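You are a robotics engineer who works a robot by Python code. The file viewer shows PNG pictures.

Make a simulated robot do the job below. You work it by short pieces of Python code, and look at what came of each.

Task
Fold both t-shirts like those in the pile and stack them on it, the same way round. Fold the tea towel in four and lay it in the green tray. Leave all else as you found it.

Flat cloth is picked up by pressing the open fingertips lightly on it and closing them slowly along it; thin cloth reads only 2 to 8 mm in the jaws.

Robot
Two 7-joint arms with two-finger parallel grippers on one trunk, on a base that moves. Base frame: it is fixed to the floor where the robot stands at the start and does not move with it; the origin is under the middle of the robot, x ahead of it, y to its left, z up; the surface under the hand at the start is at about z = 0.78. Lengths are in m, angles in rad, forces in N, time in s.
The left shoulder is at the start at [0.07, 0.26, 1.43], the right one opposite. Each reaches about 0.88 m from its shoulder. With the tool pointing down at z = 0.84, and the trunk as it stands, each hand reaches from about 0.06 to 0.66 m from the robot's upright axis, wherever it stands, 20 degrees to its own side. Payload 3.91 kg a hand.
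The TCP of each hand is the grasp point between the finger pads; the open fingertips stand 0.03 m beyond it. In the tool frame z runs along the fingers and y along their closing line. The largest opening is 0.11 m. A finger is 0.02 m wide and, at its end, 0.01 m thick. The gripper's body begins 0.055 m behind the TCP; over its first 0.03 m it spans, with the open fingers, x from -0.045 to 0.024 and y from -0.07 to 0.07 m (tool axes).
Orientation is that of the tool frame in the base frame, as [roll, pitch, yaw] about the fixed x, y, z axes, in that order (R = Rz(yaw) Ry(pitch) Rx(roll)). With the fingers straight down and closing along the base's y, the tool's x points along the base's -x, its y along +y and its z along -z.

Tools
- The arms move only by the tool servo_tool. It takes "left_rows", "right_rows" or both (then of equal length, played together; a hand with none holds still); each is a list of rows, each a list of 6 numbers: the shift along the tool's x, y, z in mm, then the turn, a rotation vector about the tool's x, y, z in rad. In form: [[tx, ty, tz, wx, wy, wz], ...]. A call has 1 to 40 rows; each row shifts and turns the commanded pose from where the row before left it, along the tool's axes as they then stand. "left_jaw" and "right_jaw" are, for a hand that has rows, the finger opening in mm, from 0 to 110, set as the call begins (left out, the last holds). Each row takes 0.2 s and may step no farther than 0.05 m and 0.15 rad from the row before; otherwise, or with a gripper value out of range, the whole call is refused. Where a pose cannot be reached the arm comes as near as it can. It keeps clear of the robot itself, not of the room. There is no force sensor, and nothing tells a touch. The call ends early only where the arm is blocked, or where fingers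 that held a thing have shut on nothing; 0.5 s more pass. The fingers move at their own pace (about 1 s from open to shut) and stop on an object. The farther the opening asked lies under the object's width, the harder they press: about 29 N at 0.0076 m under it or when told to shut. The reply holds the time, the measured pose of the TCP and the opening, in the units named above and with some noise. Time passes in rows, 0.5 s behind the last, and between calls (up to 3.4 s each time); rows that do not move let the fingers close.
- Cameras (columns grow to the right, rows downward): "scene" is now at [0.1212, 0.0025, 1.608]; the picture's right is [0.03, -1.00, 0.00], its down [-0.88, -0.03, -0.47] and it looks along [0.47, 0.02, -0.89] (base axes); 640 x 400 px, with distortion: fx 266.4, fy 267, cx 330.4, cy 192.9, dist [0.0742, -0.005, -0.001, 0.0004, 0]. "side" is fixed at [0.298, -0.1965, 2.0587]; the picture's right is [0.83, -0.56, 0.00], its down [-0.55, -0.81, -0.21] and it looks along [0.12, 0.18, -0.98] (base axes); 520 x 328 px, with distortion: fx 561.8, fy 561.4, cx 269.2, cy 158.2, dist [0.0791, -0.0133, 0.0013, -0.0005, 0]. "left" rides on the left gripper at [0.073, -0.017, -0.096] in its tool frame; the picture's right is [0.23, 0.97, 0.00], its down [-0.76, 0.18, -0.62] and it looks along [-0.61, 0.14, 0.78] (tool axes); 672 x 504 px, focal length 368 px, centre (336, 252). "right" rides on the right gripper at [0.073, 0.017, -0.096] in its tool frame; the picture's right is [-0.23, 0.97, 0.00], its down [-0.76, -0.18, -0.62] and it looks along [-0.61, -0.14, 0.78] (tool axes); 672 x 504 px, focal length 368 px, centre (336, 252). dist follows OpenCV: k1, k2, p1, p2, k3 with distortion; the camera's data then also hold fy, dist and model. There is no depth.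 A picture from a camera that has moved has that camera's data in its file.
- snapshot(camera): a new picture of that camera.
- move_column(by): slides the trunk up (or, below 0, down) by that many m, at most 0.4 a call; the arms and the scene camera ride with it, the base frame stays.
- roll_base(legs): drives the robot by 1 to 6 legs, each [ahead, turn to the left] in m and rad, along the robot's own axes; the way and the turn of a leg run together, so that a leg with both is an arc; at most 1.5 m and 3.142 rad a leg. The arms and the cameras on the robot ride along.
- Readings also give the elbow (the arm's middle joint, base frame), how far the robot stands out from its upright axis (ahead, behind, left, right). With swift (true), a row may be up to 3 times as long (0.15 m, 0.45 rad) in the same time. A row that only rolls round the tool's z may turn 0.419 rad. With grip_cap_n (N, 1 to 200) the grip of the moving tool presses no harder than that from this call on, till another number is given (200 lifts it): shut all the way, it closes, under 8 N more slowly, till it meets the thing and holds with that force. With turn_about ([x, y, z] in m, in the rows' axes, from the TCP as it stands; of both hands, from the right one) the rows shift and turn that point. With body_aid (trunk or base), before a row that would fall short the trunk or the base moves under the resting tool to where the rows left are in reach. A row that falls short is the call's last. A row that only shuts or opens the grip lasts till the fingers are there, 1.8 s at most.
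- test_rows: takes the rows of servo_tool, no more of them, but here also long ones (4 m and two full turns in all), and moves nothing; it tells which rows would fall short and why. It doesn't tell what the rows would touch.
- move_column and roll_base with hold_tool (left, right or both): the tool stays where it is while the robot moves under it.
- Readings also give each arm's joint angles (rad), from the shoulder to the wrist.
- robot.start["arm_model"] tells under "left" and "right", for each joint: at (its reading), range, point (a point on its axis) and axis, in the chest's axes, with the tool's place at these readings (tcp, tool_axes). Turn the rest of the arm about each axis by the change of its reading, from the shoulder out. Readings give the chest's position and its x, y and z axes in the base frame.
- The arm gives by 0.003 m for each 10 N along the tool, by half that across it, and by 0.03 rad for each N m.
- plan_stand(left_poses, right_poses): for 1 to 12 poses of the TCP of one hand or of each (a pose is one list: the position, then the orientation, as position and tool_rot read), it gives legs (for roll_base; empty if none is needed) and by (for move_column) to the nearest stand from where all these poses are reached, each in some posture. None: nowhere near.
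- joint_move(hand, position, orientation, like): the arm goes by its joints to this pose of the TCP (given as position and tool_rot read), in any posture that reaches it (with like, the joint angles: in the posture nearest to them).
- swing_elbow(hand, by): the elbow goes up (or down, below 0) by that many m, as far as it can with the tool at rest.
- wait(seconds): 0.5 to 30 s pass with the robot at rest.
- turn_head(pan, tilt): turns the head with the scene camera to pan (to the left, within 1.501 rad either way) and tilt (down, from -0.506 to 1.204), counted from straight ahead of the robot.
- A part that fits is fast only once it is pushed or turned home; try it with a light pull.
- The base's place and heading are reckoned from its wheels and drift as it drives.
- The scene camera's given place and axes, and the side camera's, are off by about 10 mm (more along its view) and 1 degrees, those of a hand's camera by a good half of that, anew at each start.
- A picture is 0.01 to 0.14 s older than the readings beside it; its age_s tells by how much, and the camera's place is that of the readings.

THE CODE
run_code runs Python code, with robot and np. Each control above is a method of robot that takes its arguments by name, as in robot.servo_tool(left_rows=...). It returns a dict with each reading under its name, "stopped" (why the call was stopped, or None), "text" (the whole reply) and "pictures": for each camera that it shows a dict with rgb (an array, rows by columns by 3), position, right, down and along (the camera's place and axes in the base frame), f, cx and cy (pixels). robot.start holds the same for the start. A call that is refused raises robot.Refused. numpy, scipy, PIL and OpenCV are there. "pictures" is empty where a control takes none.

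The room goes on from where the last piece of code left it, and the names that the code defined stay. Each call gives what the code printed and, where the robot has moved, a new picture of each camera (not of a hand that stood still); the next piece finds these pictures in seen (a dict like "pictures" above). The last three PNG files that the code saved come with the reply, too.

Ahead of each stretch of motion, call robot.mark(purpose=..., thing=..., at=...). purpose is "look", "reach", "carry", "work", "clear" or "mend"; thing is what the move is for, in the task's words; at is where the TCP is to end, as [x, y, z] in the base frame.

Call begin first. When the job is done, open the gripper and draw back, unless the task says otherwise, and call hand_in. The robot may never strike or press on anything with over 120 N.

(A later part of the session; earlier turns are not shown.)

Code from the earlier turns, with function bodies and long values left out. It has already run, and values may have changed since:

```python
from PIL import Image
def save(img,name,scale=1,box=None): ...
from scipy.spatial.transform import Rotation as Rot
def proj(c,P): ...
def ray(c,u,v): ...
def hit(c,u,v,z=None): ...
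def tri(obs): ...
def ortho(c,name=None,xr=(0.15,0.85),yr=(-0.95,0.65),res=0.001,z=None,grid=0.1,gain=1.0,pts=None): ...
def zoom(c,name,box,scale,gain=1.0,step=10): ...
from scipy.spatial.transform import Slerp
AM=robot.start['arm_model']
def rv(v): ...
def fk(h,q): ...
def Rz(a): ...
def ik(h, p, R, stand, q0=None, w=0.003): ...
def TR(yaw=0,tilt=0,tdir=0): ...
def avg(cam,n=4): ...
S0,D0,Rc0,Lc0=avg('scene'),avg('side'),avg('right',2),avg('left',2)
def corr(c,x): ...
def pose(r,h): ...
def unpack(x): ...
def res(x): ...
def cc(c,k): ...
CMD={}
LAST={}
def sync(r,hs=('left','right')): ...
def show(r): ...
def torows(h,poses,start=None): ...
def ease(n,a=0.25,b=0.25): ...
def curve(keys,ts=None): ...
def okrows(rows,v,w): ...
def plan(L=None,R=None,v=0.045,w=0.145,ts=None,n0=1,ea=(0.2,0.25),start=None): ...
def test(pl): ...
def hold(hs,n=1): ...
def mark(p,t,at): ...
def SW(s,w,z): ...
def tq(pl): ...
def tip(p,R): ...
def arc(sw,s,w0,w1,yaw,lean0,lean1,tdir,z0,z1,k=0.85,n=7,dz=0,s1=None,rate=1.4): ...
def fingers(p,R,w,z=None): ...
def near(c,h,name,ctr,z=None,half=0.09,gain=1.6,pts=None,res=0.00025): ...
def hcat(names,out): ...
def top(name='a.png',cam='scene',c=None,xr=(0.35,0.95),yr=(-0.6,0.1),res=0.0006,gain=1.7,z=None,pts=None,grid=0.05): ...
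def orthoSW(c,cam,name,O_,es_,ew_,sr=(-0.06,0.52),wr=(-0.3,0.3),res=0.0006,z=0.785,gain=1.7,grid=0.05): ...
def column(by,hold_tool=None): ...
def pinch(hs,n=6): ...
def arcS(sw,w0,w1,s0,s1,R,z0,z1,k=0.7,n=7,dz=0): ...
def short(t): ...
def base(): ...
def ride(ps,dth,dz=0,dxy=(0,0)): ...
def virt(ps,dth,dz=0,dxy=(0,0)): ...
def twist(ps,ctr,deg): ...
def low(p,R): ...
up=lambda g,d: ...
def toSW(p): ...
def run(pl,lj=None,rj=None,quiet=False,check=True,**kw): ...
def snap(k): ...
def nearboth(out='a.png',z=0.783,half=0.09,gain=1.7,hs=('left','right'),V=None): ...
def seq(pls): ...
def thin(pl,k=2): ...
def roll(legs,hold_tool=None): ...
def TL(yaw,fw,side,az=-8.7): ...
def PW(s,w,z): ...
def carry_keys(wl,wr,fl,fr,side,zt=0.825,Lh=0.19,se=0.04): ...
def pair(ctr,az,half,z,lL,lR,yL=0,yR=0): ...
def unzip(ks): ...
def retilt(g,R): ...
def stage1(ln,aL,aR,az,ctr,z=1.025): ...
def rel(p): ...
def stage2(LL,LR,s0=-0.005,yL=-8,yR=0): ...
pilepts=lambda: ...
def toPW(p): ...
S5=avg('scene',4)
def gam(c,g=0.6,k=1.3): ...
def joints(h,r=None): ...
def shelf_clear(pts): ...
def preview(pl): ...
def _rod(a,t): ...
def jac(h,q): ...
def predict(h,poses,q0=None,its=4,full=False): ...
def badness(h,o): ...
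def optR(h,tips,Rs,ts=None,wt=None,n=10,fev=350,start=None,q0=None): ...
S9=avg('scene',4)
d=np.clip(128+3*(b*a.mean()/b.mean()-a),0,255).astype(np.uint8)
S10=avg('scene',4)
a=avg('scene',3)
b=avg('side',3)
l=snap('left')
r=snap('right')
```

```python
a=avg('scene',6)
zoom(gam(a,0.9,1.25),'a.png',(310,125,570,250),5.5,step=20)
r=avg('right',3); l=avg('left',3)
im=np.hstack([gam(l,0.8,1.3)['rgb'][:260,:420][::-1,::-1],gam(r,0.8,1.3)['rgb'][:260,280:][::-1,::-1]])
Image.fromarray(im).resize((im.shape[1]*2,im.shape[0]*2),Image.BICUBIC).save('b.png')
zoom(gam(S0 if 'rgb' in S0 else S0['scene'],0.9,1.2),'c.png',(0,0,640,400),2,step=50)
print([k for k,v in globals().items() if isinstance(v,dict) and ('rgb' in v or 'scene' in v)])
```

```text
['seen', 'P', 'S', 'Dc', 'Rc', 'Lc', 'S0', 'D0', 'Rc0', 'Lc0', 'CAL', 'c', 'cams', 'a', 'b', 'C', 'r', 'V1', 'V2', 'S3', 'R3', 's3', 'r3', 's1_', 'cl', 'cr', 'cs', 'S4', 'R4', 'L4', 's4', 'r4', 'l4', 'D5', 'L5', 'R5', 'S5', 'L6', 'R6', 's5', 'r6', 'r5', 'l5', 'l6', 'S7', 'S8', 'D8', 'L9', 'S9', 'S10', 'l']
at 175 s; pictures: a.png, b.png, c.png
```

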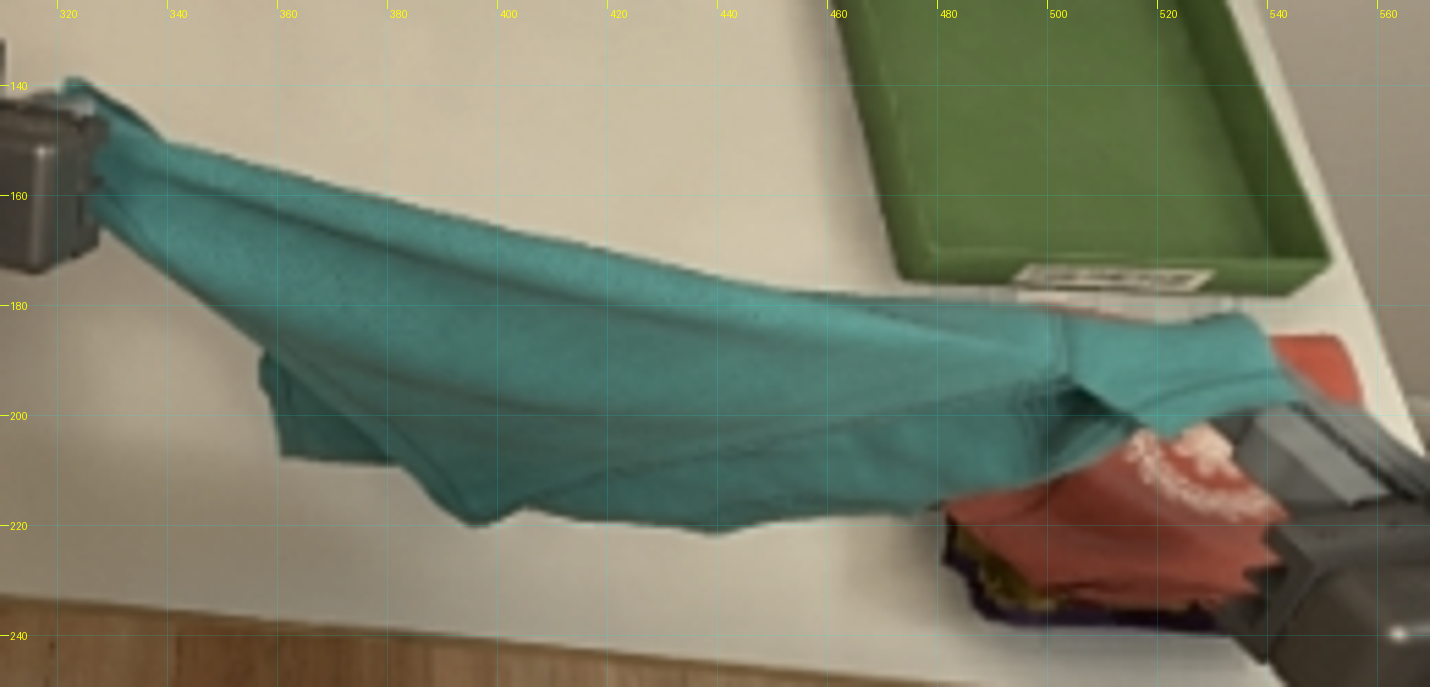

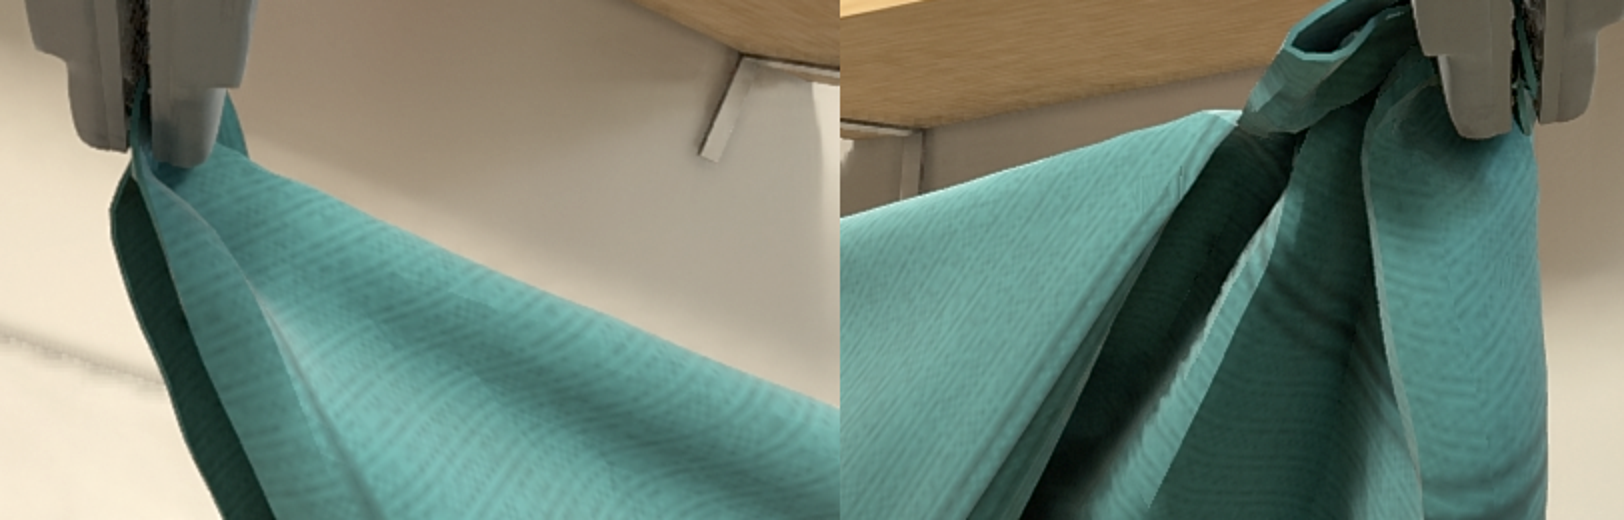

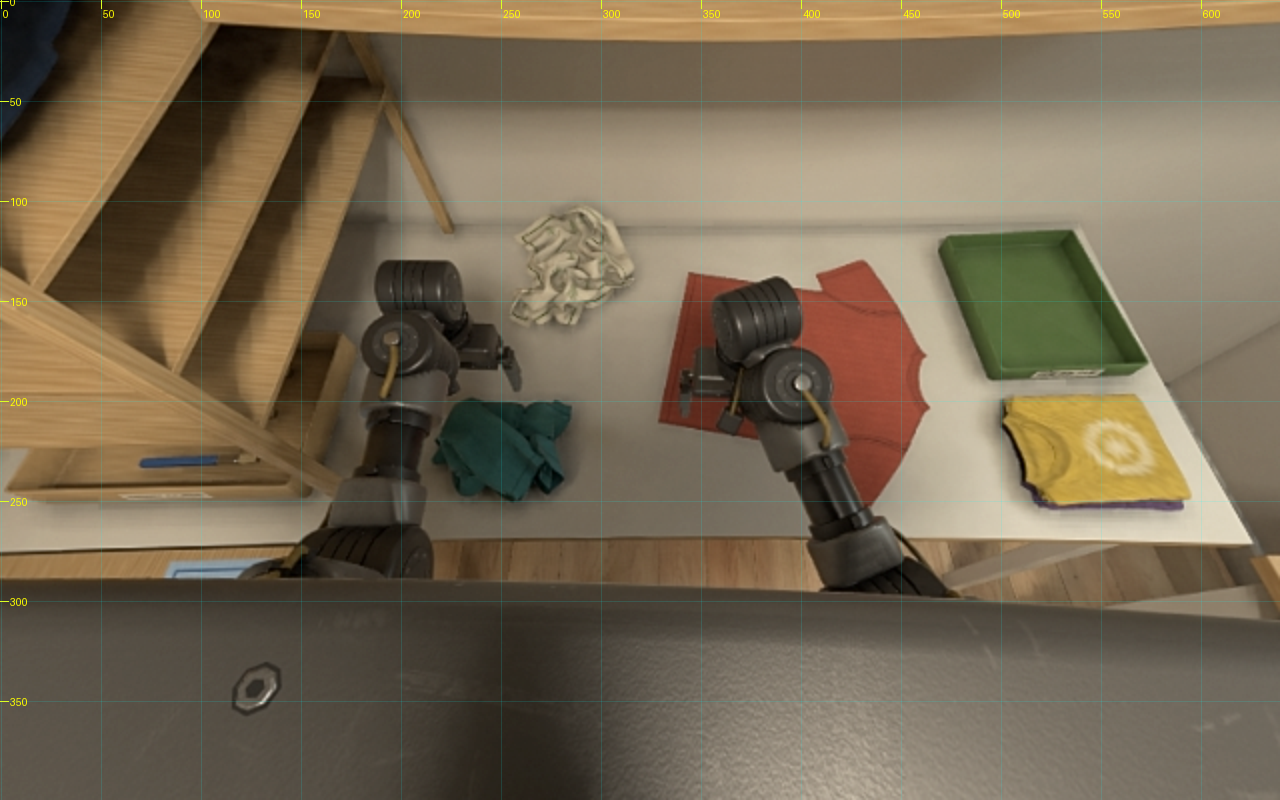

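```python
c=cc(a,'scene')
tl=CMD['left'][0]+0.03*CMD['left'][1][:,2]; tr=CMD['right'][0]+0.03*CMD['right'][1][:,2]
dv=(tr-tl); dv[2]=0; L_=np.linalg.norm(dv); dv/=L_; nv=np.array([-dv[1],dv[0],0])
print(tl,tr,L_,np.degrees(np.arctan2(dv[1],dv[0])))
for nm,(u,v) in dict(H2tip=(323,139),S2a=(358,191),S2b=(361,207),S2c=(382,209),H1=(396,220),c1=(440,221),c2=(476,217),pit=(503,192),cuffL=(519,202),cuffT=(535,182)).items():
    d=ray(c,u,v)
    for off in (0.0,):
        t=((tl+off*nv-c['position'])@nv)/(d@nv); p=c['position']+t*d
        print(nm,np.round(p,3),'along',round((p-tl)@dv,3),'depth',round(1.12-p[2],3))
for h in CMD: print(h,np.round(CMD[h][1],2))
print(np.array(AM['left']['range']).T, np.array(AM['right']['range']).T)
def simB(h,items,q0=None):
    """items: (pose,(x,y,heading,chestz))"""
    sv={k:LAST[k] for k in('chest axes','chest position')}; q=q0; out=[]
    try:
        for ps_,B in items:
            LAST['chest axes']=Rz(B[2]).T.tolist(); LAST['chest position']=[B[0],B[1]+0.003,B[3]]
            o=predict(h,[ps_],q)[0]; q=o[0]; out.append(o)
    finally: LAST.update(sv)
    return out
def rep(h,o,every=4):
    for i in list(range(0,len(o)-1,every))+[len(o)-1]:
        q,pts,n=o[i]; print('  ',h[0],i,np.round(q,2),'elb',np.round(pts[3],2),'wr',np.round(pts[5],2),'clr',np.round(shelf_clear(pts),2),'e',round(n,3))
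```

```text
[ 0.3937 -0.0581  1.1202] [ 0.3307 -0.4914  1.1228] 0.4378021459269831 -98.27314150436224
H2tip [ 0.393 -0.061  1.147] along 0.003 depth -0.027
S2a [ 0.379 -0.159  0.962] along 0.102 depth 0.158
S2b [ 0.376 -0.178  0.87 ] along 0.121 depth 0.25
S2c [ 0.367 -0.238  0.893] along 0.182 depth 0.227
H1 [ 0.36  -0.29   0.844] along 0.235 depth 0.276
c1 [ 0.344 -0.397  0.91 ] along 0.342 depth 0.21
c2 [ 0.336 -0.458  0.979] along 0.404 depth 0.141
pit [ 0.337 -0.451  1.107] along 0.397 depth 0.013
cuffL [ 0.33  -0.494  1.084] along 0.441 depth 0.036
cuffT [ 0.333 -0.477  1.16 ] along 0.423 depth -0.04
left [[-0.64  0.24  0.73]
 [-0.01  0.95 -0.32]
 [-0.77 -0.21 -0.6 ]]
right [[-0.35 -0.26  0.9 ]
 [-0.15  0.96  0.22]
 [-0.93 -0.06 -0.37]]
[[-1.1519 -0.4014 -2.5656  0.0349 -1.4661 -2.0071 -3.002 ]
 [ 2.9671  2.5656  2.5656  2.5133  1.4661  2.0071  3.002 ]] [[-1.1519 -0.4014 -2.5656  0.0349 -1.4661 -2.0071 -3.002 ]
 [ 2.9671  2.5656  2.5656  2.5133  1.4661  2.0071  3.002 ]]
at 175 s; pictures: none, as the robot has not moved
```

```python
def uv(a): return np.array([np.cos(np.radians(a)),np.sin(np.radians(a))])
def Fd(lean,az,yawoff=0):
    """fingers lean toward az, camera behind (below), rolled by yawoff about vertical before the lean"""
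    return TR(az+yawoff,lean,az)
def basepath(B,legs,ds=0.03):
    x,y,th=B[:3]; out=[]
    for a_,t_ in legs:
        n=int(max(abs(a_)/ds,abs(t_)/0.1))+1
        for i in range(n):
            x+=a_/n*np.cos(th+t_/n/2); y+=a_/n*np.sin(th+t_/n/2); th+=t_/n; out.append((x,y,th,B[3]))
    return out
B0=(-0.1034,-0.1306,0.102,1.4286)
Lend=np.array([0.50,0.01]); dz_=-51; Rend=Lend+0.44*uv(dz_); ud=uv(dz_+90)
def drag(b,z): return np.r_[Lend-b*ud,z],np.r_[Rend-b*ud,z]
s0=drag(0.30,1.13); s1=drag(0.14,0.95); s2=drag(0,0.80)
print(s0,s1,s2)
legs=[(0.0,-0.55),(0.12,0),(0.19,0.45)]
bp=basepath(B0,legs); print(bp[-1])
KL=[tip(s0[0],Fd(45,-50,40)),tip(s1[0],Fd(25,-30,30))]; KR=[tip(s0[1],Fd(58,5,0)),tip(s1[1],Fd(48,10,0))]
EL=[tip(s2[0],Fd(10,0,10))]; ER=[tip(s2[1],Fd(38,15,10))]
for h,K,E in(('left',KL,EL),('right',KR,ER)):
    p1=curve([CMD[h]]+K,[0,0.55,1])(np.linspace(0,1,13)[1:])
    p3=curve([K[-1]]+E)(np.linspace(0,1,7)[1:])
    B1=bp[-1]; B2=B1[:3]+(B1[3]-0.1,)
    it=[(p,B0) for p in p1]+[(K[-1],b) for b in bp]+[(K[-1],B2)]+[(p,B2) for p in p3]
    print(h,len(p1),len(bp)); rep(h,simB(h,it),3)
```

```text
(array([ 0.2669, -0.1788,  1.13  ]), array([ 0.5438, -0.5207,  1.13  ])) (array([ 0.3912, -0.0781,  0.95  ]), array([ 0.6681, -0.42  ,  0.95  ])) (array([0.5 , 0.01, 0.8 ]), array([ 0.7769, -0.3319,  0.8   ]))
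(np.float64(0.18852528376358865), np.float64(-0.2242528856685953), 0.0019999999999999185, 1.4286)
left 12 18
   l 0 [ 0.94  0.28 -1.25  2.2  -1.44 -1.24  2.75] elb [0.24 0.25 1.22] wr [ 0.22 -0.01  1.24] clr [0.29 0.11 0.38] e 0.026
   l 3 [ 0.84  0.15 -1.24  2.17 -1.44 -1.21  2.75] elb [0.22 0.2  1.18] wr [ 0.19 -0.05  1.23] clr [0.31 0.16 0.34] e 0.059
   l 6 [ 0.82  0.13 -1.18  2.14 -1.44 -1.05  2.75] elb [0.22 0.19 1.18] wr [ 0.2  -0.06  1.24] clr [0.3  0.17 0.34] e 0.06
   l 9 [ 0.86  0.15 -1.24  1.92 -1.44 -0.99  2.75] elb [0.23 0.2  1.19] wr [ 0.25 -0.06  1.2 ] clr [0.26 0.16 0.35] e 0.034
   l 12 [ 0.82  0.31 -1.22  1.73 -1.25 -0.95  2.53] elb [0.24 0.23 1.19] wr [ 0.31 -0.03  1.15] clr [0.22 0.13 0.31] e 0.001
   l 15 [ 0.74  0.6  -1.16  1.98 -1.34 -1.    2.83] elb [0.3  0.23 1.19] wr [ 0.31 -0.03  1.15] clr [0.21 0.12 0.31] e 0.001
   l 18 [ 0.53  0.8  -1.04  2.18 -1.36 -1.09  2.97] elb [0.34 0.23 1.19] wr [ 0.31 -0.03  1.14] clr [0.21 0.12 0.31] e 0.006
   l 21 [ 0.3   0.84 -0.96  2.33 -1.36 -1.23  2.97] elb [0.36 0.23 1.17] wr [ 0.31 -0.02  1.14] clr [0.2  0.12 0.3 ] e 0.015
   l 24 [ 0.91  0.83 -2.1   2.43 -0.27 -1.42  2.53] elb [0.48 0.21 1.25] wr [ 0.31 -0.03  1.15] clr [0.07 0.15 0.31] e 0.0
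   l 27 [ 0.82  0.67 -2.07  2.46 -0.46 -1.54  2.59] elb [0.48 0.22 1.2 ] wr [ 0.31 -0.03  1.15] clr [0.1  0.14 0.31] e 0.0
   l 30 [ 0.84  0.49 -2.19  2.47  0.   -1.64  2.16] elb [0.5  0.2  1.09] wr [ 0.33 -0.06  1.07] clr [0.17 0.16 0.22] e 0.091
   l 33 [-0.46  0.22 -0.37  2.47  0.01 -1.67  0.5 ] elb [0.12 0.11 0.98] wr [ 0.39 -0.01  1.07] clr [0.26 0.28 0.14] e 0.012
   l 36 [-0.32  0.18 -0.28  2.19  0.17 -1.67  0.33] elb [0.17 0.1  0.96] wr [0.46 0.01 1.02] clr [0.27 0.27 0.12] e 0.0
right 12 18
   r 0 [-0.79  1.08  0.15  2.36  0.15 -0.52  0.89] elb [-0.07 -0.72  1.29] wr [ 0.17 -0.55  1.21] clr [0.41 0.77 0.38] e 0.0
   r 3 [-0.2   1.22 -0.17  2.17 -0.15 -0.65  1.27] elb [ 0.03 -0.73  1.29] wr [ 0.28 -0.55  1.23] clr [0.3  0.77 0.4 ] e 0.0
   r 6 [ 0.3   1.06 -0.35  1.91 -0.56 -0.69  1.42] elb [ 0.11 -0.69  1.25] wr [ 0.37 -0.54  1.25] clr [0.21 0.77 0.41] e 0.0
   r 9 [ 0.52  0.79 -0.51  1.51 -0.54 -0.64  1.16] elb [ 0.18 -0.62  1.2 ] wr [ 0.46 -0.5   1.18] clr [0.16 0.77 0.35] e 0.0
   r 12 [ 0.73  0.43 -0.71  0.97 -0.38 -0.47  0.87] elb [ 0.22 -0.52  1.18] wr [ 0.51 -0.45  1.1 ] clr [0.19 0.79 0.26] e 0.0
   r 15 [ 0.88 -0.08 -0.18  0.45 -0.26 -0.47  0.01] elb [ 0.2  -0.44  1.21] wr [ 0.49 -0.46  1.1 ] clr [0.19 0.79 0.27] e 0.025
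   r 18 [ 0.97 -0.36  0.31  0.2  -0.03 -0.43 -0.65] elb [ 0.2  -0.43  1.25] wr [ 0.48 -0.45  1.11] clr [0.19 0.77 0.28] e 0.03
   r 21 [ 0.64 -0.36 -0.03  0.76 -0.11 -0.67 -0.38] elb [ 0.2  -0.42  1.16] wr [ 0.51 -0.45  1.1 ] clr [0.19 0.76 0.26] e 0.001
   r 24 [ 0.28 -0.31 -0.05  1.37 -0.1  -0.91 -0.37] elb [ 0.2  -0.4   1.09] wr [ 0.51 -0.45  1.1 ] clr [0.19 0.75 0.25] e 0.0
   r 27 [-0.03 -0.27  0.06  1.82 -0.16 -1.   -0.31] elb [ 0.2  -0.39  1.06] wr [ 0.51 -0.45  1.1 ] clr [0.19 0.74 0.22] e 0.001
   r 30 [-0.04  0.09  0.06  2.3  -1.05 -1.31  0.94] elb [ 0.28 -0.52  0.95] wr [ 0.51 -0.45  1.1 ] clr [0.19 0.81 0.11] e 0.001
   r 33 [ 0.02  0.11 -0.31  1.96 -0.05 -1.2   0.11] elb [ 0.3  -0.51  0.95] wr [ 0.58 -0.41  1.04] clr [0.22 0.77 0.11] e 0.0
   r 36 [ 0.2   0.06 -0.41  1.55 -0.05 -1.05  0.05] elb [ 0.36 -0.49  0.96] wr [ 0.65 -0.37  0.97] clr [0.28 0.73 0.12] e 0.0
at 175 s; pictures: none, as the robot has not moved
```

```python
def selfmotion(h,pose_,q,B,n=30,step=0.08):
    q=np.array(q,float); out=[]
    for i in range(n):
        p,R,pts,J=jac(h,q); nul=np.linalg.svd(J)[2][-1]
        dzs=jac(h,q+1e-3*nul)[2][3][2]-pts[3][2]
        q=q-np.sign(dzs)*step*nul
        o=simB(h,[(pose_,B)],q)[0]; q=o[0]; out.append(o)
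    return out
sm=selfmotion('left',CMD['left'],LAST['left_joint angles'],B0,n=32); rep('left',sm,4)
Lend=np.array([0.50,0.065]); Rend=Lend+0.44*uv(dz_)
s0=drag(0.30,1.13); s1=drag(0.15,0.96); s2=drag(0,0.80)
legs=[(0.12,-0.38),(0.19,0.23)]
bp=basepath(B0,legs); print(bp[-1])
KL=[tip(s0[0],Fd(50,-40,25)),tip(s1[0],Fd(15,-30,30))]; KR=[tip(s0[1],Fd(58,5,0)),tip(s1[1],Fd(48,10,0))]
EL=[tip(s2[0],Fd(10,0,10))]; ER=[tip(s2[1],Fd(38,15,10))]
for h,K,E,q0 in(('left',KL,EL,sm[22][0]),('right',KR,ER,None)):
    p1=curve([CMD[h]]+K,[0,0.55,1])(np.linspace(0,1,13)[1:])
    p3=curve([K[-1]]+E)(np.linspace(0,1,7)[1:])
    B1=bp[-1]
    it=[(p,B0) for p in p1]+[(K[-1],b) for b in bp]+[(p,B1) for p in p3]
    print(h,len(p1),len(bp)); rep(h,simB(h,it,q0),3)
```

```text
l 0 [ 0.97  0.34 -1.22  2.21 -1.44 -1.23  2.71] elb [0.24 0.27 1.23] wr [0.23 0.01 1.25] clr [0.28 0.09 0.39] e 0.001
   l 4 [ 0.97  0.34 -1.22  2.21 -1.44 -1.24  2.71] elb [0.24 0.27 1.23] wr [0.23 0.01 1.25] clr [0.28 0.09 0.39] e 0.001
   l 8 [ 0.97  0.34 -1.22  2.21 -1.44 -1.24  2.71] elb [0.24 0.27 1.23] wr [0.23 0.01 1.25] clr [0.28 0.09 0.39] e 0.001
   l 12 [ 0.97  0.34 -1.22  2.21 -1.44 -1.24  2.71] elb [0.24 0.27 1.23] wr [0.23 0.01 1.25] clr [0.28 0.09 0.39] e 0.001
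   l 16 [ 0.97  0.34 -1.22  2.21 -1.44 -1.24  2.71] elb [0.24 0.27 1.23] wr [0.23 0.01 1.25] clr [0.28 0.09 0.39] e 0.001
   l 20 [ 0.97  0.34 -1.22  2.21 -1.44 -1.24  2.71] elb [0.24 0.27 1.23] wr [0.23 0.01 1.25] clr [0.28 0.09 0.39] e 0.001
   l 24 [ 0.97  0.34 -1.22  2.21 -1.44 -1.24  2.71] elb [0.24 0.27 1.23] wr [0.23 0.01 1.25] clr [0.28 0.09 0.39] e 0.001
   l 28 [ 0.97  0.34 -1.22  2.21 -1.44 -1.24  2.71] elb [0.24 0.27 1.23] wr [0.23 0.01 1.25] clr [0.28 0.09 0.39] e 0.001
   l 31 [ 0.97  0.34 -1.22  2.21 -1.44 -1.24  2.71] elb [0.24 0.27 1.23] wr [0.23 0.01 1.25] clr [0.28 0.09 0.39] e 0.001
(np.float64(0.20252332721615562), np.float64(-0.17185206904752062), -0.047999999999999994, 1.4286)
left 12 12
   l 0 [ 0.92  0.31 -1.23  2.23 -1.44 -1.27  2.71] elb [0.23 0.26 1.21] wr [0.21 0.   1.24] clr [0.3  0.11 0.37] e 0.024
   l 3 [ 0.82  0.27 -1.27  2.3  -1.44 -1.31  2.71] elb [0.21 0.24 1.18] wr [ 0.17 -0.01  1.22] clr [0.33 0.13 0.34] e 0.054
   l 6 [ 0.83  0.28 -1.25  2.31 -1.44 -1.19  2.71] elb [0.21 0.24 1.18] wr [ 0.17 -0.01  1.23] clr [0.33 0.13 0.34] e 0.059
   l 9 [ 0.91  0.28 -1.27  1.95 -1.44 -0.91  2.71] elb [0.23 0.24 1.21] wr [ 0.26 -0.01  1.2 ] clr [0.25 0.12 0.36] e 0.056
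   l 12 [ 1.04  0.35 -1.46  1.8  -1.39 -0.69  2.85] elb [0.3  0.25 1.25] wr [ 0.33 -0.    1.17] clr [0.19 0.1  0.34] e 0.0
   l 15 [ 0.65  0.67 -1.21  2.06 -1.39 -0.93  2.85] elb [0.35 0.28 1.18] wr [0.36 0.02 1.13] clr [0.18 0.07 0.29] e 0.059
   l 18 [ 0.38  0.74 -1.13  2.24 -1.39 -1.13  2.85] elb [0.36 0.29 1.16] wr [0.35 0.04 1.11] clr [0.19 0.06 0.28] e 0.074
   l 21 [ 0.27  0.7  -1.24  2.32 -1.39 -1.3   2.85] elb [0.36 0.3  1.14] wr [0.34 0.04 1.11] clr [0.2  0.05 0.27] e 0.08
   l 24 [ 0.32  0.75 -1.69  2.44  0.16 -1.59  1.59] elb [0.39 0.32 1.15] wr [0.35 0.01 1.15] clr [0.19 0.03 0.3 ] e 0.0
   l 27 [-0.4   0.23 -0.61  2.13  1.08 -1.41 -0.28] elb [0.17 0.16 1.08] wr [0.42 0.04 1.07] clr [0.25 0.22 0.23] e 0.002
   l 29 [-0.37 -0.25  0.05  1.9   0.69 -1.26 -0.62] elb [0.18 0.   1.08] wr [0.46 0.07 1.02] clr [0.26 0.26 0.18] e 0.001
right 12 12
   r 0 [-0.73  1.06  0.11  2.38  0.14 -0.55  0.87] elb [-0.07 -0.72  1.27] wr [ 0.17 -0.54  1.21] clr [0.41 0.77 0.38] e 0.0
   r 3 [-0.07  1.13 -0.25  2.21 -0.2  -0.77  1.24] elb [ 0.04 -0.71  1.26] wr [ 0.28 -0.51  1.23] clr [0.3  0.77 0.4 ] e 0.0
   r 6 [ 0.38  0.95 -0.42  1.98 -0.6  -0.86  1.44] elb [ 0.14 -0.67  1.23] wr [ 0.37 -0.48  1.25] clr [0.21 0.77 0.39] e 0.0
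   r 9 [ 0.54  0.71 -0.56  1.59 -0.51 -0.77  1.18] elb [ 0.19 -0.6   1.19] wr [ 0.45 -0.44  1.19] clr [0.16 0.77 0.35] e 0.0
   r 12 [ 0.64  0.47 -0.73  1.23 -0.35 -0.65  0.96] elb [ 0.23 -0.53  1.16] wr [ 0.5  -0.4   1.11] clr [0.18 0.76 0.27] e 0.0
   r 15 [ 0.65  0.3  -0.86  1.29 -0.33 -0.71  0.89] elb [ 0.23 -0.54  1.15] wr [ 0.5  -0.4   1.11] clr [0.18 0.76 0.27] e 0.0
   r 18 [ 0.52  0.38 -0.91  1.59 -0.25 -0.87  0.91] elb [ 0.25 -0.58  1.12] wr [ 0.5  -0.4   1.11] clr [0.18 0.76 0.27] e 0.0
   r 21 [ 0.33  0.58 -0.99  1.92  0.05 -1.    0.83] elb [ 0.29 -0.63  1.12] wr [ 0.5  -0.4   1.11] clr [0.18 0.76 0.26] e 0.0
   r 24 [ 0.24  0.62 -1.1   1.97  0.33 -1.01  0.67] elb [ 0.34 -0.63  1.12] wr [ 0.52 -0.39  1.09] clr [0.19 0.75 0.24] e 0.0
   r 27 [ 0.37  0.41 -1.09  1.54  0.05 -0.86  0.75] elb [ 0.4  -0.57  1.1 ] wr [ 0.6  -0.34  1.02] clr [0.23 0.71 0.18] e 0.0
   r 29 [ 0.47  0.24 -1.1   1.17 -0.05 -0.71  0.73] elb [ 0.44 -0.5   1.1 ] wr [ 0.65 -0.31  0.97] clr [0.2  0.68 0.14] e 0.0
at 175 s; pictures: none, as the robot has not moved
```

```python
p,R,pts,J=jac('left',np.array(LAST['left_joint angles'])); print(np.round(J[3:].T,2)); print(np.round(pts,3),p); print(np.round(R,2))
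p,R,pts,J=jac('left',np.array([0,0,0,1.57,0,0,0])); print(np.round(J[3:].T,2)); print(np.round(pts,3),p); print(np.round(R,2))
print(np.round(AM['left']['at'],2))
qn=np.array([-0.3,0.3,-0.3,2.0,0,-1.2,0.6])
for nm,pt_,B in(('now',tl,B0),('s0',s0[0],B0),('s1',s1[0],B0),('s1b',s1[0],bp[-1]),('s2',s2[0],bp[-1])):
    print(nm)
    for lean,az in((70,-20),(50,-20),(50,-50),(70,-50),(30,-20),(10,0),(50,10)):
        P_=tip(pt_,Fd(lean,az,-az*0.6)); q,e,pts=ik('left',*P_,B,q0=qn)
        print('  ',lean,az,np.round(q,2),round(e,3),np.round(pts[3],2),'w-s',round(np.linalg.norm(pts[5]-pts[1]),2))
```

```text
[[ 0.   -1.   -0.  ]
 [ 0.55 -0.    0.84]
 [-0.79 -0.33  0.52]
 [-0.43 -0.3  -0.85]
 [-0.89  0.27  0.36]
 [ 0.07  0.87 -0.49]
 [-0.7   0.39  0.6 ]]
[[ 0.07   0.188  0.   ]
 [ 0.07   0.26   0.   ]
 [ 0.16   0.297 -0.058]
 [ 0.383  0.357 -0.192]
 [ 0.382  0.136 -0.114]
 [ 0.347  0.104 -0.176]
 [ 0.386  0.082 -0.209]] [ 0.4802  0.0295 -0.2894]
[[-0.63  0.33  0.7 ]
 [ 0.05  0.92 -0.39]
 [-0.77 -0.21 -0.6 ]]
[[ 0. -1. -0.]
 [ 1.  0.  0.]
 [-0. -0.  1.]
 [-0. -1. -0.]
 [ 0. -0.  1.]
 [-0. -1.  0.]
 [-1. -0.  0.]]
[[ 0.07   0.188  0.   ]
 [ 0.07   0.26   0.   ]
 [ 0.07   0.26  -0.113]
 [ 0.101  0.26  -0.378]
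 [ 0.333  0.26  -0.409]
 [ 0.41   0.26  -0.41 ]
 [ 0.465  0.26  -0.41 ]] [ 0.6004  0.26   -0.4097]
[[-0. -0.  1.]
 [-0.  1.  0.]
 [-1. -0. -0.]]
[ 0.25  0.01  0.03  1.53  0.01 -1.78 -0.04]
now
   70 -20 [-0.08 -0.05 -0.51  2.21  0.14 -0.93  0.03] 0.0 [-0.06  0.1   1.05] w-s 0.37
   50 -20 [ 0.21  0.04 -0.58  2.22 -0.18 -1.51  0.58] 0.0 [0.05 0.14 1.06] w-s 0.37
   50 -50 [ 0.68  0.4  -0.69  2.11 -1.3  -0.71  2.01] 0.0 [0.17 0.29 1.17] w-s 0.39
   70 -50 [ 0.3   0.41 -0.5   2.09 -0.77 -0.53  1.35] 0.0 [0.05 0.29 1.1 ] w-s 0.4
   30 -20 [ 0.33 -0.18 -0.47  2.1  -0.09 -1.95  0.33] 0.0 [0.09 0.07 1.09] w-s 0.4
   10 0 [ 0.43 -0.17 -0.53  1.9  -0.   -1.98  0.46] 0.054 [0.12 0.07 1.1 ] w-s 0.45
   50 10 [ 0.61  0.12 -1.03  2.09 -0.55 -1.96  1.49] 0.0 [0.17 0.18 1.13] w-s 0.4
s0
   70 -20 [-0.64 -0.37 -0.64  2.38  0.21 -0.73 -0.54] 0.0 [-0.23 -0.04  1.14] w-s 0.32
   50 -20 [ 0.18 -0.01 -0.84  2.44 -0.84 -1.84  1.38] 0.0 [0.03 0.12 1.06] w-s 0.31
   50 -50 [ 1.36  0.3  -1.81  2.46 -0.86 -1.11  2.79] 0.001 [0.29 0.25 1.34] w-s 0.3
   70 -50 [ 0.08  0.38 -0.75  2.41 -0.46 -0.85  1.13] 0.0 [-0.02  0.26  1.07] w-s 0.31
   30 -20 [-0.04 -0.37 -0.5   2.36 -0.73 -1.98  0.76] 0.022 [-0.03 -0.01  1.08] w-s 0.33
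   10 0 [ 0.24 -0.1  -0.86  2.21 -0.01 -1.98  0.76] 0.081 [0.05 0.09 1.07] w-s 0.37
   50 10 [ 0.82  0.13 -1.61  2.28 -0.09 -1.98  1.63] 0.056 [0.21 0.18 1.17] w-s 0.35
s1
   70 -20 [-0.16  0.13 -0.52  1.82  0.07 -0.4   0.24] 0.0 [-0.1   0.16  1.05] w-s 0.48
   50 -20 [-0.03  0.13 -0.57  1.93  0.06 -0.97  0.31] 0.0 [-0.05  0.17  1.05] w-s 0.45
   50 -50 [ 0.2   0.3  -0.41  1.79 -0.93 -0.66  1.1 ] 0.0 [0.03 0.24 1.08] w-s 0.47
   70 -50 [ 0.07  0.33 -0.4   1.68 -0.64 -0.19  0.83] 0.0 [-0.02  0.25  1.07] w-s 0.5
   30 -20 [ 0.1  -0.03 -0.43  1.88 -0.19 -1.46  0.38] 0.0 [0.01 0.12 1.06] w-s 0.46
   10 0 [ 0.29 -0.11 -0.48  1.69 -0.1  -1.84  0.49] 0.0 [0.08 0.09 1.08] w-s 0.51
   50 10 [-0.08 -0.28 -0.64  1.78  1.01 -0.69 -0.63] 0.0 [-0.05  0.01  1.07] w-s 0.47
s1b
   70 -20 [-1.04  0.28 -0.46  2.07  0.25  0.22  0.07] 0.0 [-0.01  0.19  1.22] w-s 0.41
   50 -20 [-1.08  0.16 -0.39  2.32  0.21 -0.35 -0.05] 0.0 [-0.03  0.15  1.23] w-s 0.34
   50 -50 [-0.89  0.63 -0.4   2.35 -0.11 -0.45  0.54] 0.0 [0.07 0.31 1.21] w-s 0.33
   70 -50 [-0.9   0.63 -0.39  2.11 -0.11  0.15  0.51] 0.0 [0.07 0.31 1.21] w-s 0.4
   30 -20 [-1.06 -0.26 -0.17  2.48  0.05 -0.96 -0.35] 0.0 [-0.02 -0.    1.22] w-s 0.29
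   10 0 [-0.18  0.51 -1.03  2.48 -0.2  -1.9   1.35] 0.005 [0.25 0.25 1.09] w-s 0.29
   50 10 [-1.12 -0.19 -0.52  2.23  0.56 -0.12 -0.46] 0.0 [-0.04  0.01  1.24] w-s 0.36
s2
   70 -20 [-0.58  0.35 -0.36  1.46  0.17  0.4   0.41] 0.0 [0.12 0.21 1.11] w-s 0.56
   50 -20 [-0.61  0.41 -0.35  1.75  0.09 -0.19  0.42] 0.0 [0.12 0.23 1.12] w-s 0.49
   50 -50 [-0.47  0.62 -0.32  1.66 -0.4  -0.03  0.68] 0.0 [0.18 0.3  1.14] w-s 0.51
   70 -50 [-0.4   0.59 -0.4   1.34 -0.33  0.55  0.59] 0.0 [0.2  0.29 1.12] w-s 0.58
   30 -20 [-0.52  0.44 -0.34  1.91 -0.07 -0.75  0.54] 0.0 [0.15 0.24 1.11] w-s 0.45
   10 0 [-0.4   0.17 -0.14  1.92 -0.23 -1.32  0.49] 0.0 [0.17 0.15 1.07] w-s 0.45
   50 10 [-0.6   0.13 -0.42  1.72  0.6  -0.26  0.07] 0.0 [0.1  0.13 1.1 ] w-s 0.49
at 175 s; pictures: none, as the robot has not moved
```

```python
def swivel(h,pose_,q,B,n=40,step=0.1):
    Bm=Rz(B[2]); o=np.array([B[0],B[1]+0.003,B[3]]); pl_,Rl_=Bm.T@(pose_[0]-o),Bm.T@pose_[1]
    q=np.array(q,float); out=[]; prev=None
    for i in range(n):
        for it in range(30):
            p,R,pts,J=jac(h,q); e=np.r_[pl_-p,Rot.from_matrix(Rl_@R.T).as_rotvec()]
            if np.linalg.norm(e)<1e-4: break
            q=q+np.linalg.pinv(J)@(e*min(1,0.1/np.linalg.norm(e)))
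        out.append((q.copy(),pts@Bm.T+o,0))
        nul=np.linalg.svd(J)[2][-1]
        if prev is None: nul*=-np.sign(jac(h,q+1e-3*nul)[2][3][2]-pts[3][2])
        else: nul*=np.sign(nul@prev)
        prev=nul; q=q+step*nul
    return out
rep('left',swivel('left',CMD['left'],LAST['left_joint angles'],B0),4)
for lean,az in((60,-10),(65,-15),(55,0)):
    print(lean,az); rep('left',swivel('left',tip(tl,Fd(lean,az,-az*0.6)),LAST['left_joint angles'],B0,n=30),5)
```

```text
l 0 [ 0.99  0.34 -1.24  2.21 -1.43 -1.23  2.73] elb [0.24 0.27 1.24] wr [0.23 0.01 1.25] clr [0.28 0.09 0.4 ] e 0
   l 4 [ 0.81  0.27 -0.98  2.2  -1.64 -1.26  2.66] elb [0.21 0.24 1.18] wr [0.23 0.01 1.25] clr [0.28 0.13 0.34] e 0
   l 8 [ 0.66  0.15 -0.74  2.19 -1.9  -1.29  2.63] elb [0.18 0.2  1.14] wr [0.23 0.01 1.25] clr [0.28 0.18 0.3 ] e 0
   l 12 [ 0.57  0.01 -0.55  2.18 -2.19 -1.32  2.69] elb [0.17 0.15 1.12] wr [0.23 0.01 1.25] clr [0.27 0.23 0.28] e 0
   l 16 [ 0.53 -0.11 -0.44  2.17 -2.51 -1.34  2.86] elb [0.16 0.11 1.12] wr [0.23 0.01 1.25] clr [0.27 0.27 0.28] e 0
   l 20 [ 0.52 -0.2  -0.42  2.16 -2.82 -1.35  3.1 ] elb [0.15 0.07 1.12] wr [0.23 0.01 1.25] clr [0.28 0.3  0.28] e 0
   l 24 [ 0.5  -0.26 -0.43  2.16 -3.11 -1.35  3.36] elb [0.15 0.05 1.12] wr [0.23 0.01 1.25] clr [0.28 0.32 0.28] e 0
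   l 28 [ 0.47 -0.31 -0.45  2.16 -3.39 -1.35  3.63] elb [0.14 0.03 1.12] wr [0.23 0.01 1.25] clr [0.29 0.34 0.28] e 0
   l 32 [ 0.41 -0.37 -0.46  2.17 -3.69 -1.34  3.88] elb [0.12 0.01 1.12] wr [0.23 0.01 1.25] clr [0.3  0.34 0.28] e 0
   l 36 [ 0.33 -0.46 -0.41  2.18 -4.01 -1.32  4.08] elb [ 0.09 -0.03  1.12] wr [0.23 0.01 1.25] clr [0.31 0.34 0.28] e 0
   l 39 [ 0.27 -0.57 -0.31  2.19 -4.26 -1.3   4.15] elb [ 0.07 -0.06  1.13] wr [0.23 0.01 1.25] clr [0.32 0.34 0.29] e 0
60 -10
   l 0 [ 1.82 -0.65 -2.7   2.18 -7.78 -1.05 10.97] elb [ 0.25 -0.07  1.47] wr [ 0.21 -0.03  1.23] clr [0.3  0.36 0.4 ] e 0
   l 5 [ 1.67 -0.43 -2.49  2.17 -8.14 -1.09 10.94] elb [ 0.29 -0.    1.44] wr [ 0.21 -0.03  1.23] clr [0.25 0.32 0.4 ] e 0
   l 10 [ 1.49 -0.26 -2.28  2.15 -8.52 -1.14 10.97] elb [0.31 0.05 1.38] wr [ 0.21 -0.03  1.23] clr [0.24 0.28 0.4 ] e 0
   l 15 [ 1.31 -0.16 -2.1   2.13 -8.91 -1.18 11.09] elb [0.3  0.09 1.32] wr [ 0.21 -0.03  1.23] clr [0.24 0.25 0.4 ] e 0
   l 20 [ 1.14 -0.09 -1.96  2.12 -9.31 -1.2  11.27] elb [0.28 0.11 1.26] wr [ 0.21 -0.03  1.23] clr [0.26 0.23 0.39] e 0
   l 25 [ 0.98 -0.03 -1.83  2.12 -9.72 -1.2  11.47] elb [0.25 0.13 1.21] wr [ 0.21 -0.03  1.23] clr [0.3  0.22 0.37] e 0
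   l 29 [  0.83   0.01  -1.69   2.13 -10.03  -1.17  11.6 ] elb [0.22 0.14 1.17] wr [ 0.21 -0.03  1.23] clr [0.35 0.22 0.33] e 0
65 -15
   l 0 [ 1.13  0.29 -1.64  2.2  -1.22 -1.59  2.85] elb [0.26 0.25 1.27] wr [ 0.2  -0.01  1.21] clr [0.27 0.1  0.38] e 0
   l 5 [ 0.93  0.26 -1.36  2.18 -1.58 -1.62  2.91] elb [0.23 0.24 1.21] wr [ 0.2  -0.01  1.21] clr [0.3  0.12 0.37] e 0
   l 10 [ 0.72  0.18 -1.07  2.17 -1.92 -1.66  2.93] elb [0.2  0.21 1.16] wr [ 0.2  -0.01  1.21] clr [0.3  0.17 0.32] e 0
   l 15 [ 0.53  0.04 -0.78  2.16 -2.24 -1.7   2.9 ] elb [0.15 0.16 1.11] wr [ 0.2  -0.01  1.21] clr [0.3  0.23 0.27] e 0
   l 20 [ 0.38 -0.15 -0.48  2.14 -2.55 -1.75  2.81] elb [0.11 0.09 1.09] wr [ 0.2  -0.01  1.21] clr [0.3  0.31 0.25] e 0
   l 25 [ 0.29 -0.38 -0.18  2.14 -2.83 -1.78  2.69] elb [0.08 0.01 1.1 ] wr [ 0.2  -0.01  1.21] clr [0.3  0.32 0.26] e 0
   l 29 [ 0.27 -0.57  0.07  2.13 -3.04 -1.8   2.57] elb [ 0.07 -0.05  1.13] wr [ 0.2  -0.01  1.21] clr [0.3  0.32 0.29] e 0
55 0
   l 0 [ 1.37 -0.19 -1.96  2.07 -2.32 -0.99  4.38] elb [0.3  0.08 1.35] wr [ 0.21 -0.06  1.25] clr [0.24 0.26 0.41] e 0
   l 5 [ 1.17 -0.14 -1.76  2.05 -2.71 -1.04  4.49] elb [0.28 0.09 1.28] wr [ 0.21 -0.06  1.25] clr [0.26 0.25 0.41] e 0
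   l 10 [ 0.97 -0.12 -1.6   2.04 -3.1  -1.06  4.66] elb [0.25 0.09 1.22] wr [ 0.21 -0.06  1.25] clr [0.3  0.26 0.38] e 0
   l 15 [ 0.78 -0.13 -1.45  2.04 -3.5  -1.05  4.83] elb [0.21 0.09 1.17] wr [ 0.21 -0.06  1.25] clr [0.34 0.27 0.33] e 0
   l 20 [ 0.58 -0.16 -1.26  2.07 -3.89 -1.    4.95] elb [0.16 0.07 1.13] wr [ 0.21 -0.06  1.25] clr [0.34 0.3  0.29] e 0
   l 25 [ 0.37 -0.24 -1.05  2.09 -4.27 -0.93  5.01] elb [0.09 0.04 1.1 ] wr [ 0.21 -0.06  1.25] clr [0.34 0.36 0.26] e 0
   l 29 [ 0.2  -0.35 -0.87  2.11 -4.56 -0.88  5.  ] elb [ 0.04 -0.    1.09] wr [ 0.21 -0.06  1.25] clr [0.34 0.39 0.25] e 0
at 175 s; pictures: none, as the robot has not moved
```

```python
s0=drag(0.30,1.125); s1=drag(0.15,0.96)
KL=[tip(s0[0],Fd(72,-52,22)),tip(s1[0],Fd(48,-28,15))]; KR=[tip(s0[1],Fd(60,5,0)),tip(s1[1],Fd(48,10,0))]
EL=[tip(s2[0],Fd(25,-15,10))]; ER=[tip(s2[1],Fd(38,15,10))]
pl=plan(L=[KL[0]],R=[KR[0]],v=0.035); print(len(pl['left']),short(tq(pl))); preview(pl)
print(np.round([np.linalg.norm((l[0]+0.03*l[1][:,2])-(r[0]+0.03*r[1][:,2])) for l,r in zip(pl['left'],pl['right'])],3))
o=predict('left',pl['left']); rep('left',o,2)
sv_=swivel('left',KL[0],o[-1][0],B0,n=20); rep('left',sv_,4)
q0=sv_[14][0]
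p1=curve(KL)(np.linspace(0,1,7)[1:]); p3=curve([KL[-1]]+EL)(np.linspace(0,1,7)[1:])
rep('left',simB('left',[(p,B0) for p in p1]+[(KL[-1],b) for b in bp]+[(p,bp[-1]) for p in p3],q0),3)
```

```text
8 every row is in reach
  left q [ 0.19  0.5  -0.97  2.37 -0.2  -0.76  0.94] elbow [0.01 0.3  1.09] clear shelf/rack/table [0.285 0.091 0.253] q6 min -1.24
  right q [ 0.27  0.95 -0.37  2.01 -0.44 -0.86  1.31] elbow [ 0.11 -0.67  1.21] clear shelf/rack/table [0.226 0.773 0.371] q6 min -0.86
[0.431 0.415 0.404 0.401 0.407 0.42  0.434 0.44 ]
   l 0 [ 0.94  0.37 -1.22  2.23 -1.31 -1.24  2.58] elb [0.23 0.28 1.22] wr [0.23 0.01 1.25] clr [0.29 0.09 0.38] e 0.0
   l 2 [ 0.5   0.46 -1.03  2.31 -0.4  -1.17  1.38] elb [0.11 0.3  1.13] wr [0.19 0.03 1.23] clr [0.36 0.17 0.29] e 0.0
   l 4 [ 0.3   0.47 -0.97  2.36 -0.23 -0.98  1.06] elb [0.04 0.3  1.1 ] wr [0.16 0.03 1.21] clr [0.4  0.22 0.26] e 0.001
   l 6 [ 0.21  0.49 -0.97  2.37 -0.2  -0.79  0.95] elb [0.01 0.3  1.09] wr [0.14 0.04 1.2 ] clr [0.42 0.25 0.25] e 0.0
   l 7 [ 0.19  0.5  -0.97  2.37 -0.2  -0.76  0.94] elb [0.01 0.3  1.09] wr [0.14 0.04 1.19] clr [0.42 0.25 0.25] e 0.0
   l 0 [ 0.2   0.5  -0.97  2.37 -0.2  -0.76  0.94] elb [0.01 0.3  1.09] wr [0.14 0.04 1.19] clr [0.42 0.25 0.25] e 0
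   l 4 [ 0.06  0.39 -0.73  2.37 -0.47 -0.75  0.96] elb [-0.03  0.27  1.07] wr [0.14 0.04 1.19] clr [0.42 0.28 0.23] e 0
   l 8 [-0.04  0.24 -0.5   2.37 -0.74 -0.75  0.98] elb [-0.06  0.22  1.06] wr [0.14 0.04 1.19] clr [0.42 0.28 0.22] e 0
   l 12 [-0.11  0.08 -0.29  2.38 -1.03 -0.74  1.01] elb [-0.08  0.16  1.05] wr [0.14 0.04 1.19] clr [0.42 0.28 0.21] e 0
   l 16 [-0.15 -0.11 -0.09  2.38 -1.31 -0.72  1.03] elb [-0.08  0.09  1.05] wr [0.14 0.04 1.19] clr [0.42 0.28 0.21] e 0
   l 19 [-0.15 -0.25  0.07  2.39 -1.53 -0.71  1.04] elb [-0.07  0.05  1.06] wr [0.14 0.04 1.19] clr [0.42 0.28 0.22] e 0
   l 0 [-0.13 -0.03 -0.16  2.31 -1.15 -0.79  0.95] elb [-0.08  0.12  1.05] wr [0.15 0.04 1.18] clr [0.41 0.28 0.21] e 0.001
   l 3 [-0.13 -0.13 -0.07  2.08 -0.91 -0.97  0.59] elb [-0.07  0.09  1.05] wr [0.2  0.05 1.14] clr [0.38 0.27 0.21] e 0.0
   l 6 [-0.2  -0.14 -0.07  2.02 -0.48 -1.03  0.23] elb [-0.06  0.08  1.06] wr [0.24 0.05 1.11] clr [0.36 0.29 0.22] e 0.001
   l 9 [-0.55 -0.1   0.06  2.28 -0.4  -0.89  0.27] elb [-0.06  0.11  1.09] wr [0.24 0.05 1.11] clr [0.36 0.29 0.25] e 0.001
   l 12 [-0.8  -0.12  0.08  2.36 -0.39 -0.72  0.22] elb [-0.06  0.1   1.14] wr [0.24 0.05 1.11] clr [0.35 0.27 0.27] e 0.001
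   l 15 [-0.99 -0.12  0.05  2.37 -0.42 -0.57  0.13] elb [-0.05  0.08  1.2 ] wr [0.24 0.05 1.11] clr [0.3  0.26 0.27] e 0.001
   l 18 [-1.01 -0.1   0.06  2.31 -0.43 -0.56  0.1 ] elb [-0.02  0.07  1.2 ] wr [0.27 0.05 1.09] clr [0.26 0.26 0.26] e 0.0
   l 21 [-0.73 -0.07  0.12  2.11 -0.39 -0.82  0.15] elb [0.06 0.08 1.13] wr [0.35 0.08 1.04] clr [0.26 0.25 0.2 ] e 0.0
   l 23 [-0.54 -0.05  0.14  1.92 -0.3  -0.94  0.1 ] elb [0.12 0.08 1.09] wr [0.41 0.09 1.  ] clr [0.26 0.24 0.16] e 0.0
at 175 s; pictures: scene, side
```

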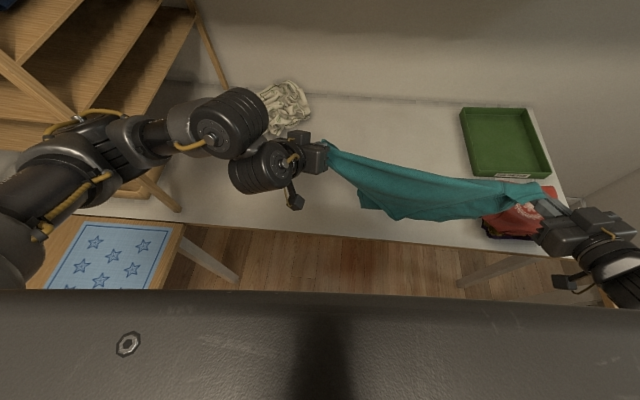

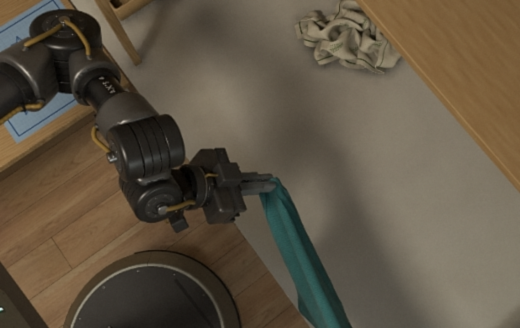

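```python
def linekeys(A0,A1,RL,RR,n=3,L0=None):
    """tips go from pair A0 to pair A1 with the line turning at even length"""
    c0=(A0[0]+A0[1])/2; c1=(A1[0]+A1[1])/2; d0=A0[1]-A0[0]; d1=A1[1]-A1[0]
    a0=np.arctan2(d0[1],d0[0]); a1=a0+((np.arctan2(d1[1],d1[0])-a0+np.pi)%(2*np.pi)-np.pi); l0=np.linalg.norm(d0[:2]); l1=np.linalg.norm(d1[:2])
    gl=Slerp([0,1],Rot.from_matrix(np.array(RL))); gr=Slerp([0,1],Rot.from_matrix(np.array(RR))); Lk=[];Rk=[]
    for f in np.linspace(0,1,n+1)[1:]:
        c=c0+(c1-c0)*f; a_=a0+(a1-a0)*f; d=np.r_[np.array([np.cos(a_),np.sin(a_)])*(l0+(l1-l0)*f),d0[2]+(d1[2]-d0[2])*f]/2
        Lk.append(tip(c-d,gl(f).as_matrix())); Rk.append(tip(c+d,gr(f).as_matrix()))
    return Lk,Rk
def tipof(h): return CMD[h][0]+0.03*CMD[h][1][:,2]
Lk,Rk=linekeys((tl,tr),s0,[CMD['left'][1],KL[0][1]],[CMD['right'][1],KR[0][1]])
pl=plan(L=Lk,R=Rk,v=0.03,ts=np.linspace(0,1,4)); print(len(pl['left'])); preview(pl)
mark('work','teal t-shirt',KL[0][0]); run(pl)
```

```text
10
  left q [ 0.13  0.45 -0.87  2.37 -0.31 -0.76  0.95] elbow [-0.01  0.29  1.08] clear shelf/rack/table [0.284 0.09  0.244] q6 min -1.24
  right q [ 0.27  0.94 -0.36  2.01 -0.44 -0.86  1.31] elbow [ 0.11 -0.67  1.21] clear shelf/rack/table [0.226 0.773 0.371] q6 min -0.86
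t 177.4 stopped None base [-0.1033, -0.1306, 0.102] chest z 1.4287
  left [ 0.248  -0.1014  1.1344] w 0.0032 err [-1.3 -0.1  0.1] [ 0.002 -0.     0.   ] elbow [0.0, 0.299, 1.09] q [ 0.17  0.48 -0.93  2.37 -0.24 -0.76  0.94]
  right [ 0.5162 -0.468   1.141 ] w 0.0041 err [-1.7  0.   1. ] [-0.004 -0.004  0.005] elbow [0.11, -0.667, 1.211] q [ 0.26  0.94 -0.35  2.02 -0.45 -0.86  1.3 ]
at 177 s; pictures: scene, right, left, side
```

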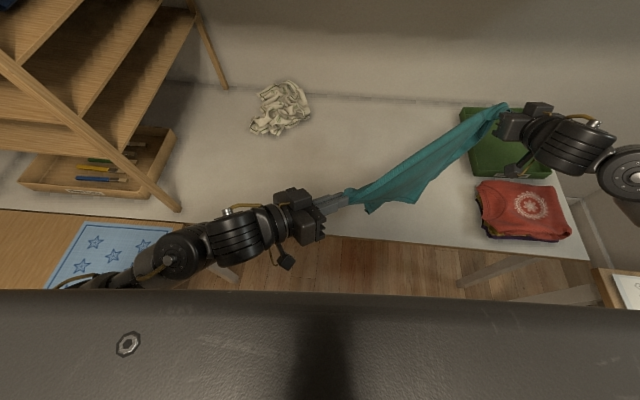

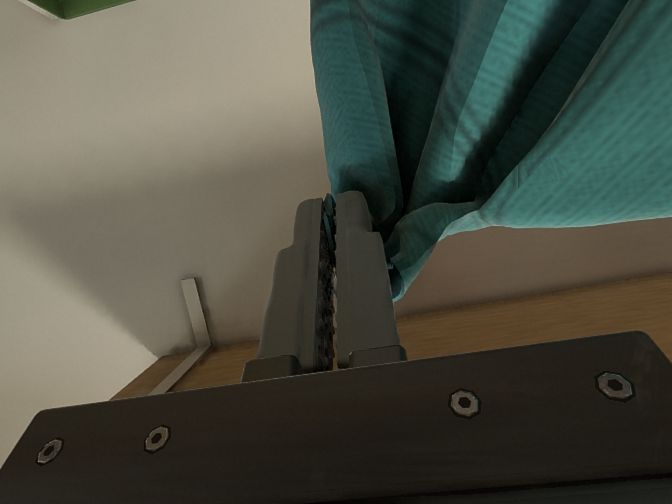

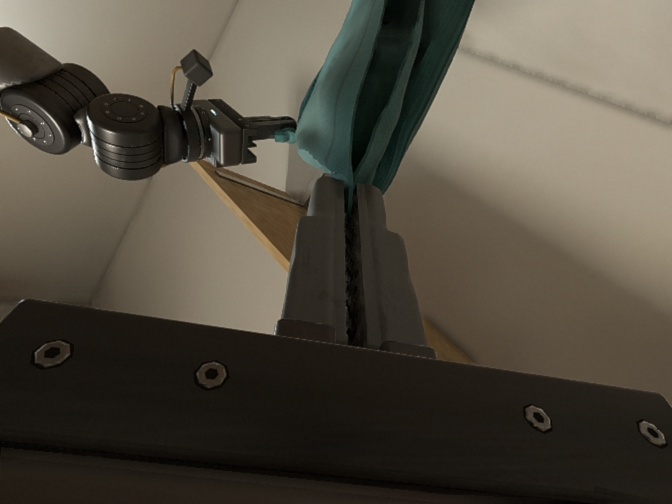

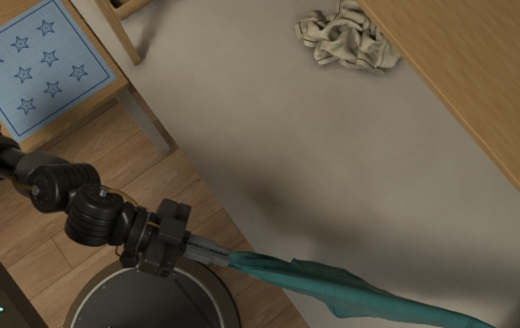

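```python
a=avg('scene',4); b=avg('side',4)
zoom(gam(a,0.8,1.5),'a.png',(320,85,530,240),6,step=20)
zoom(gam(b,0.8,1.5),'b.png',(200,200,520,328),4.5,step=20)
ca,cb=cc(a,'scene'),cc(b,'side')
print(proj(ca,[tipof('left'),tipof('right')]),proj(cb,[tipof('left'),tipof('right')]))
```

```text
[[344.7135 197.9877]
 [499.9903 113.3989]] [[228.2935 259.0095]
 [499.126  343.1807]]
at 178 s; pictures: a.png, b.png
```

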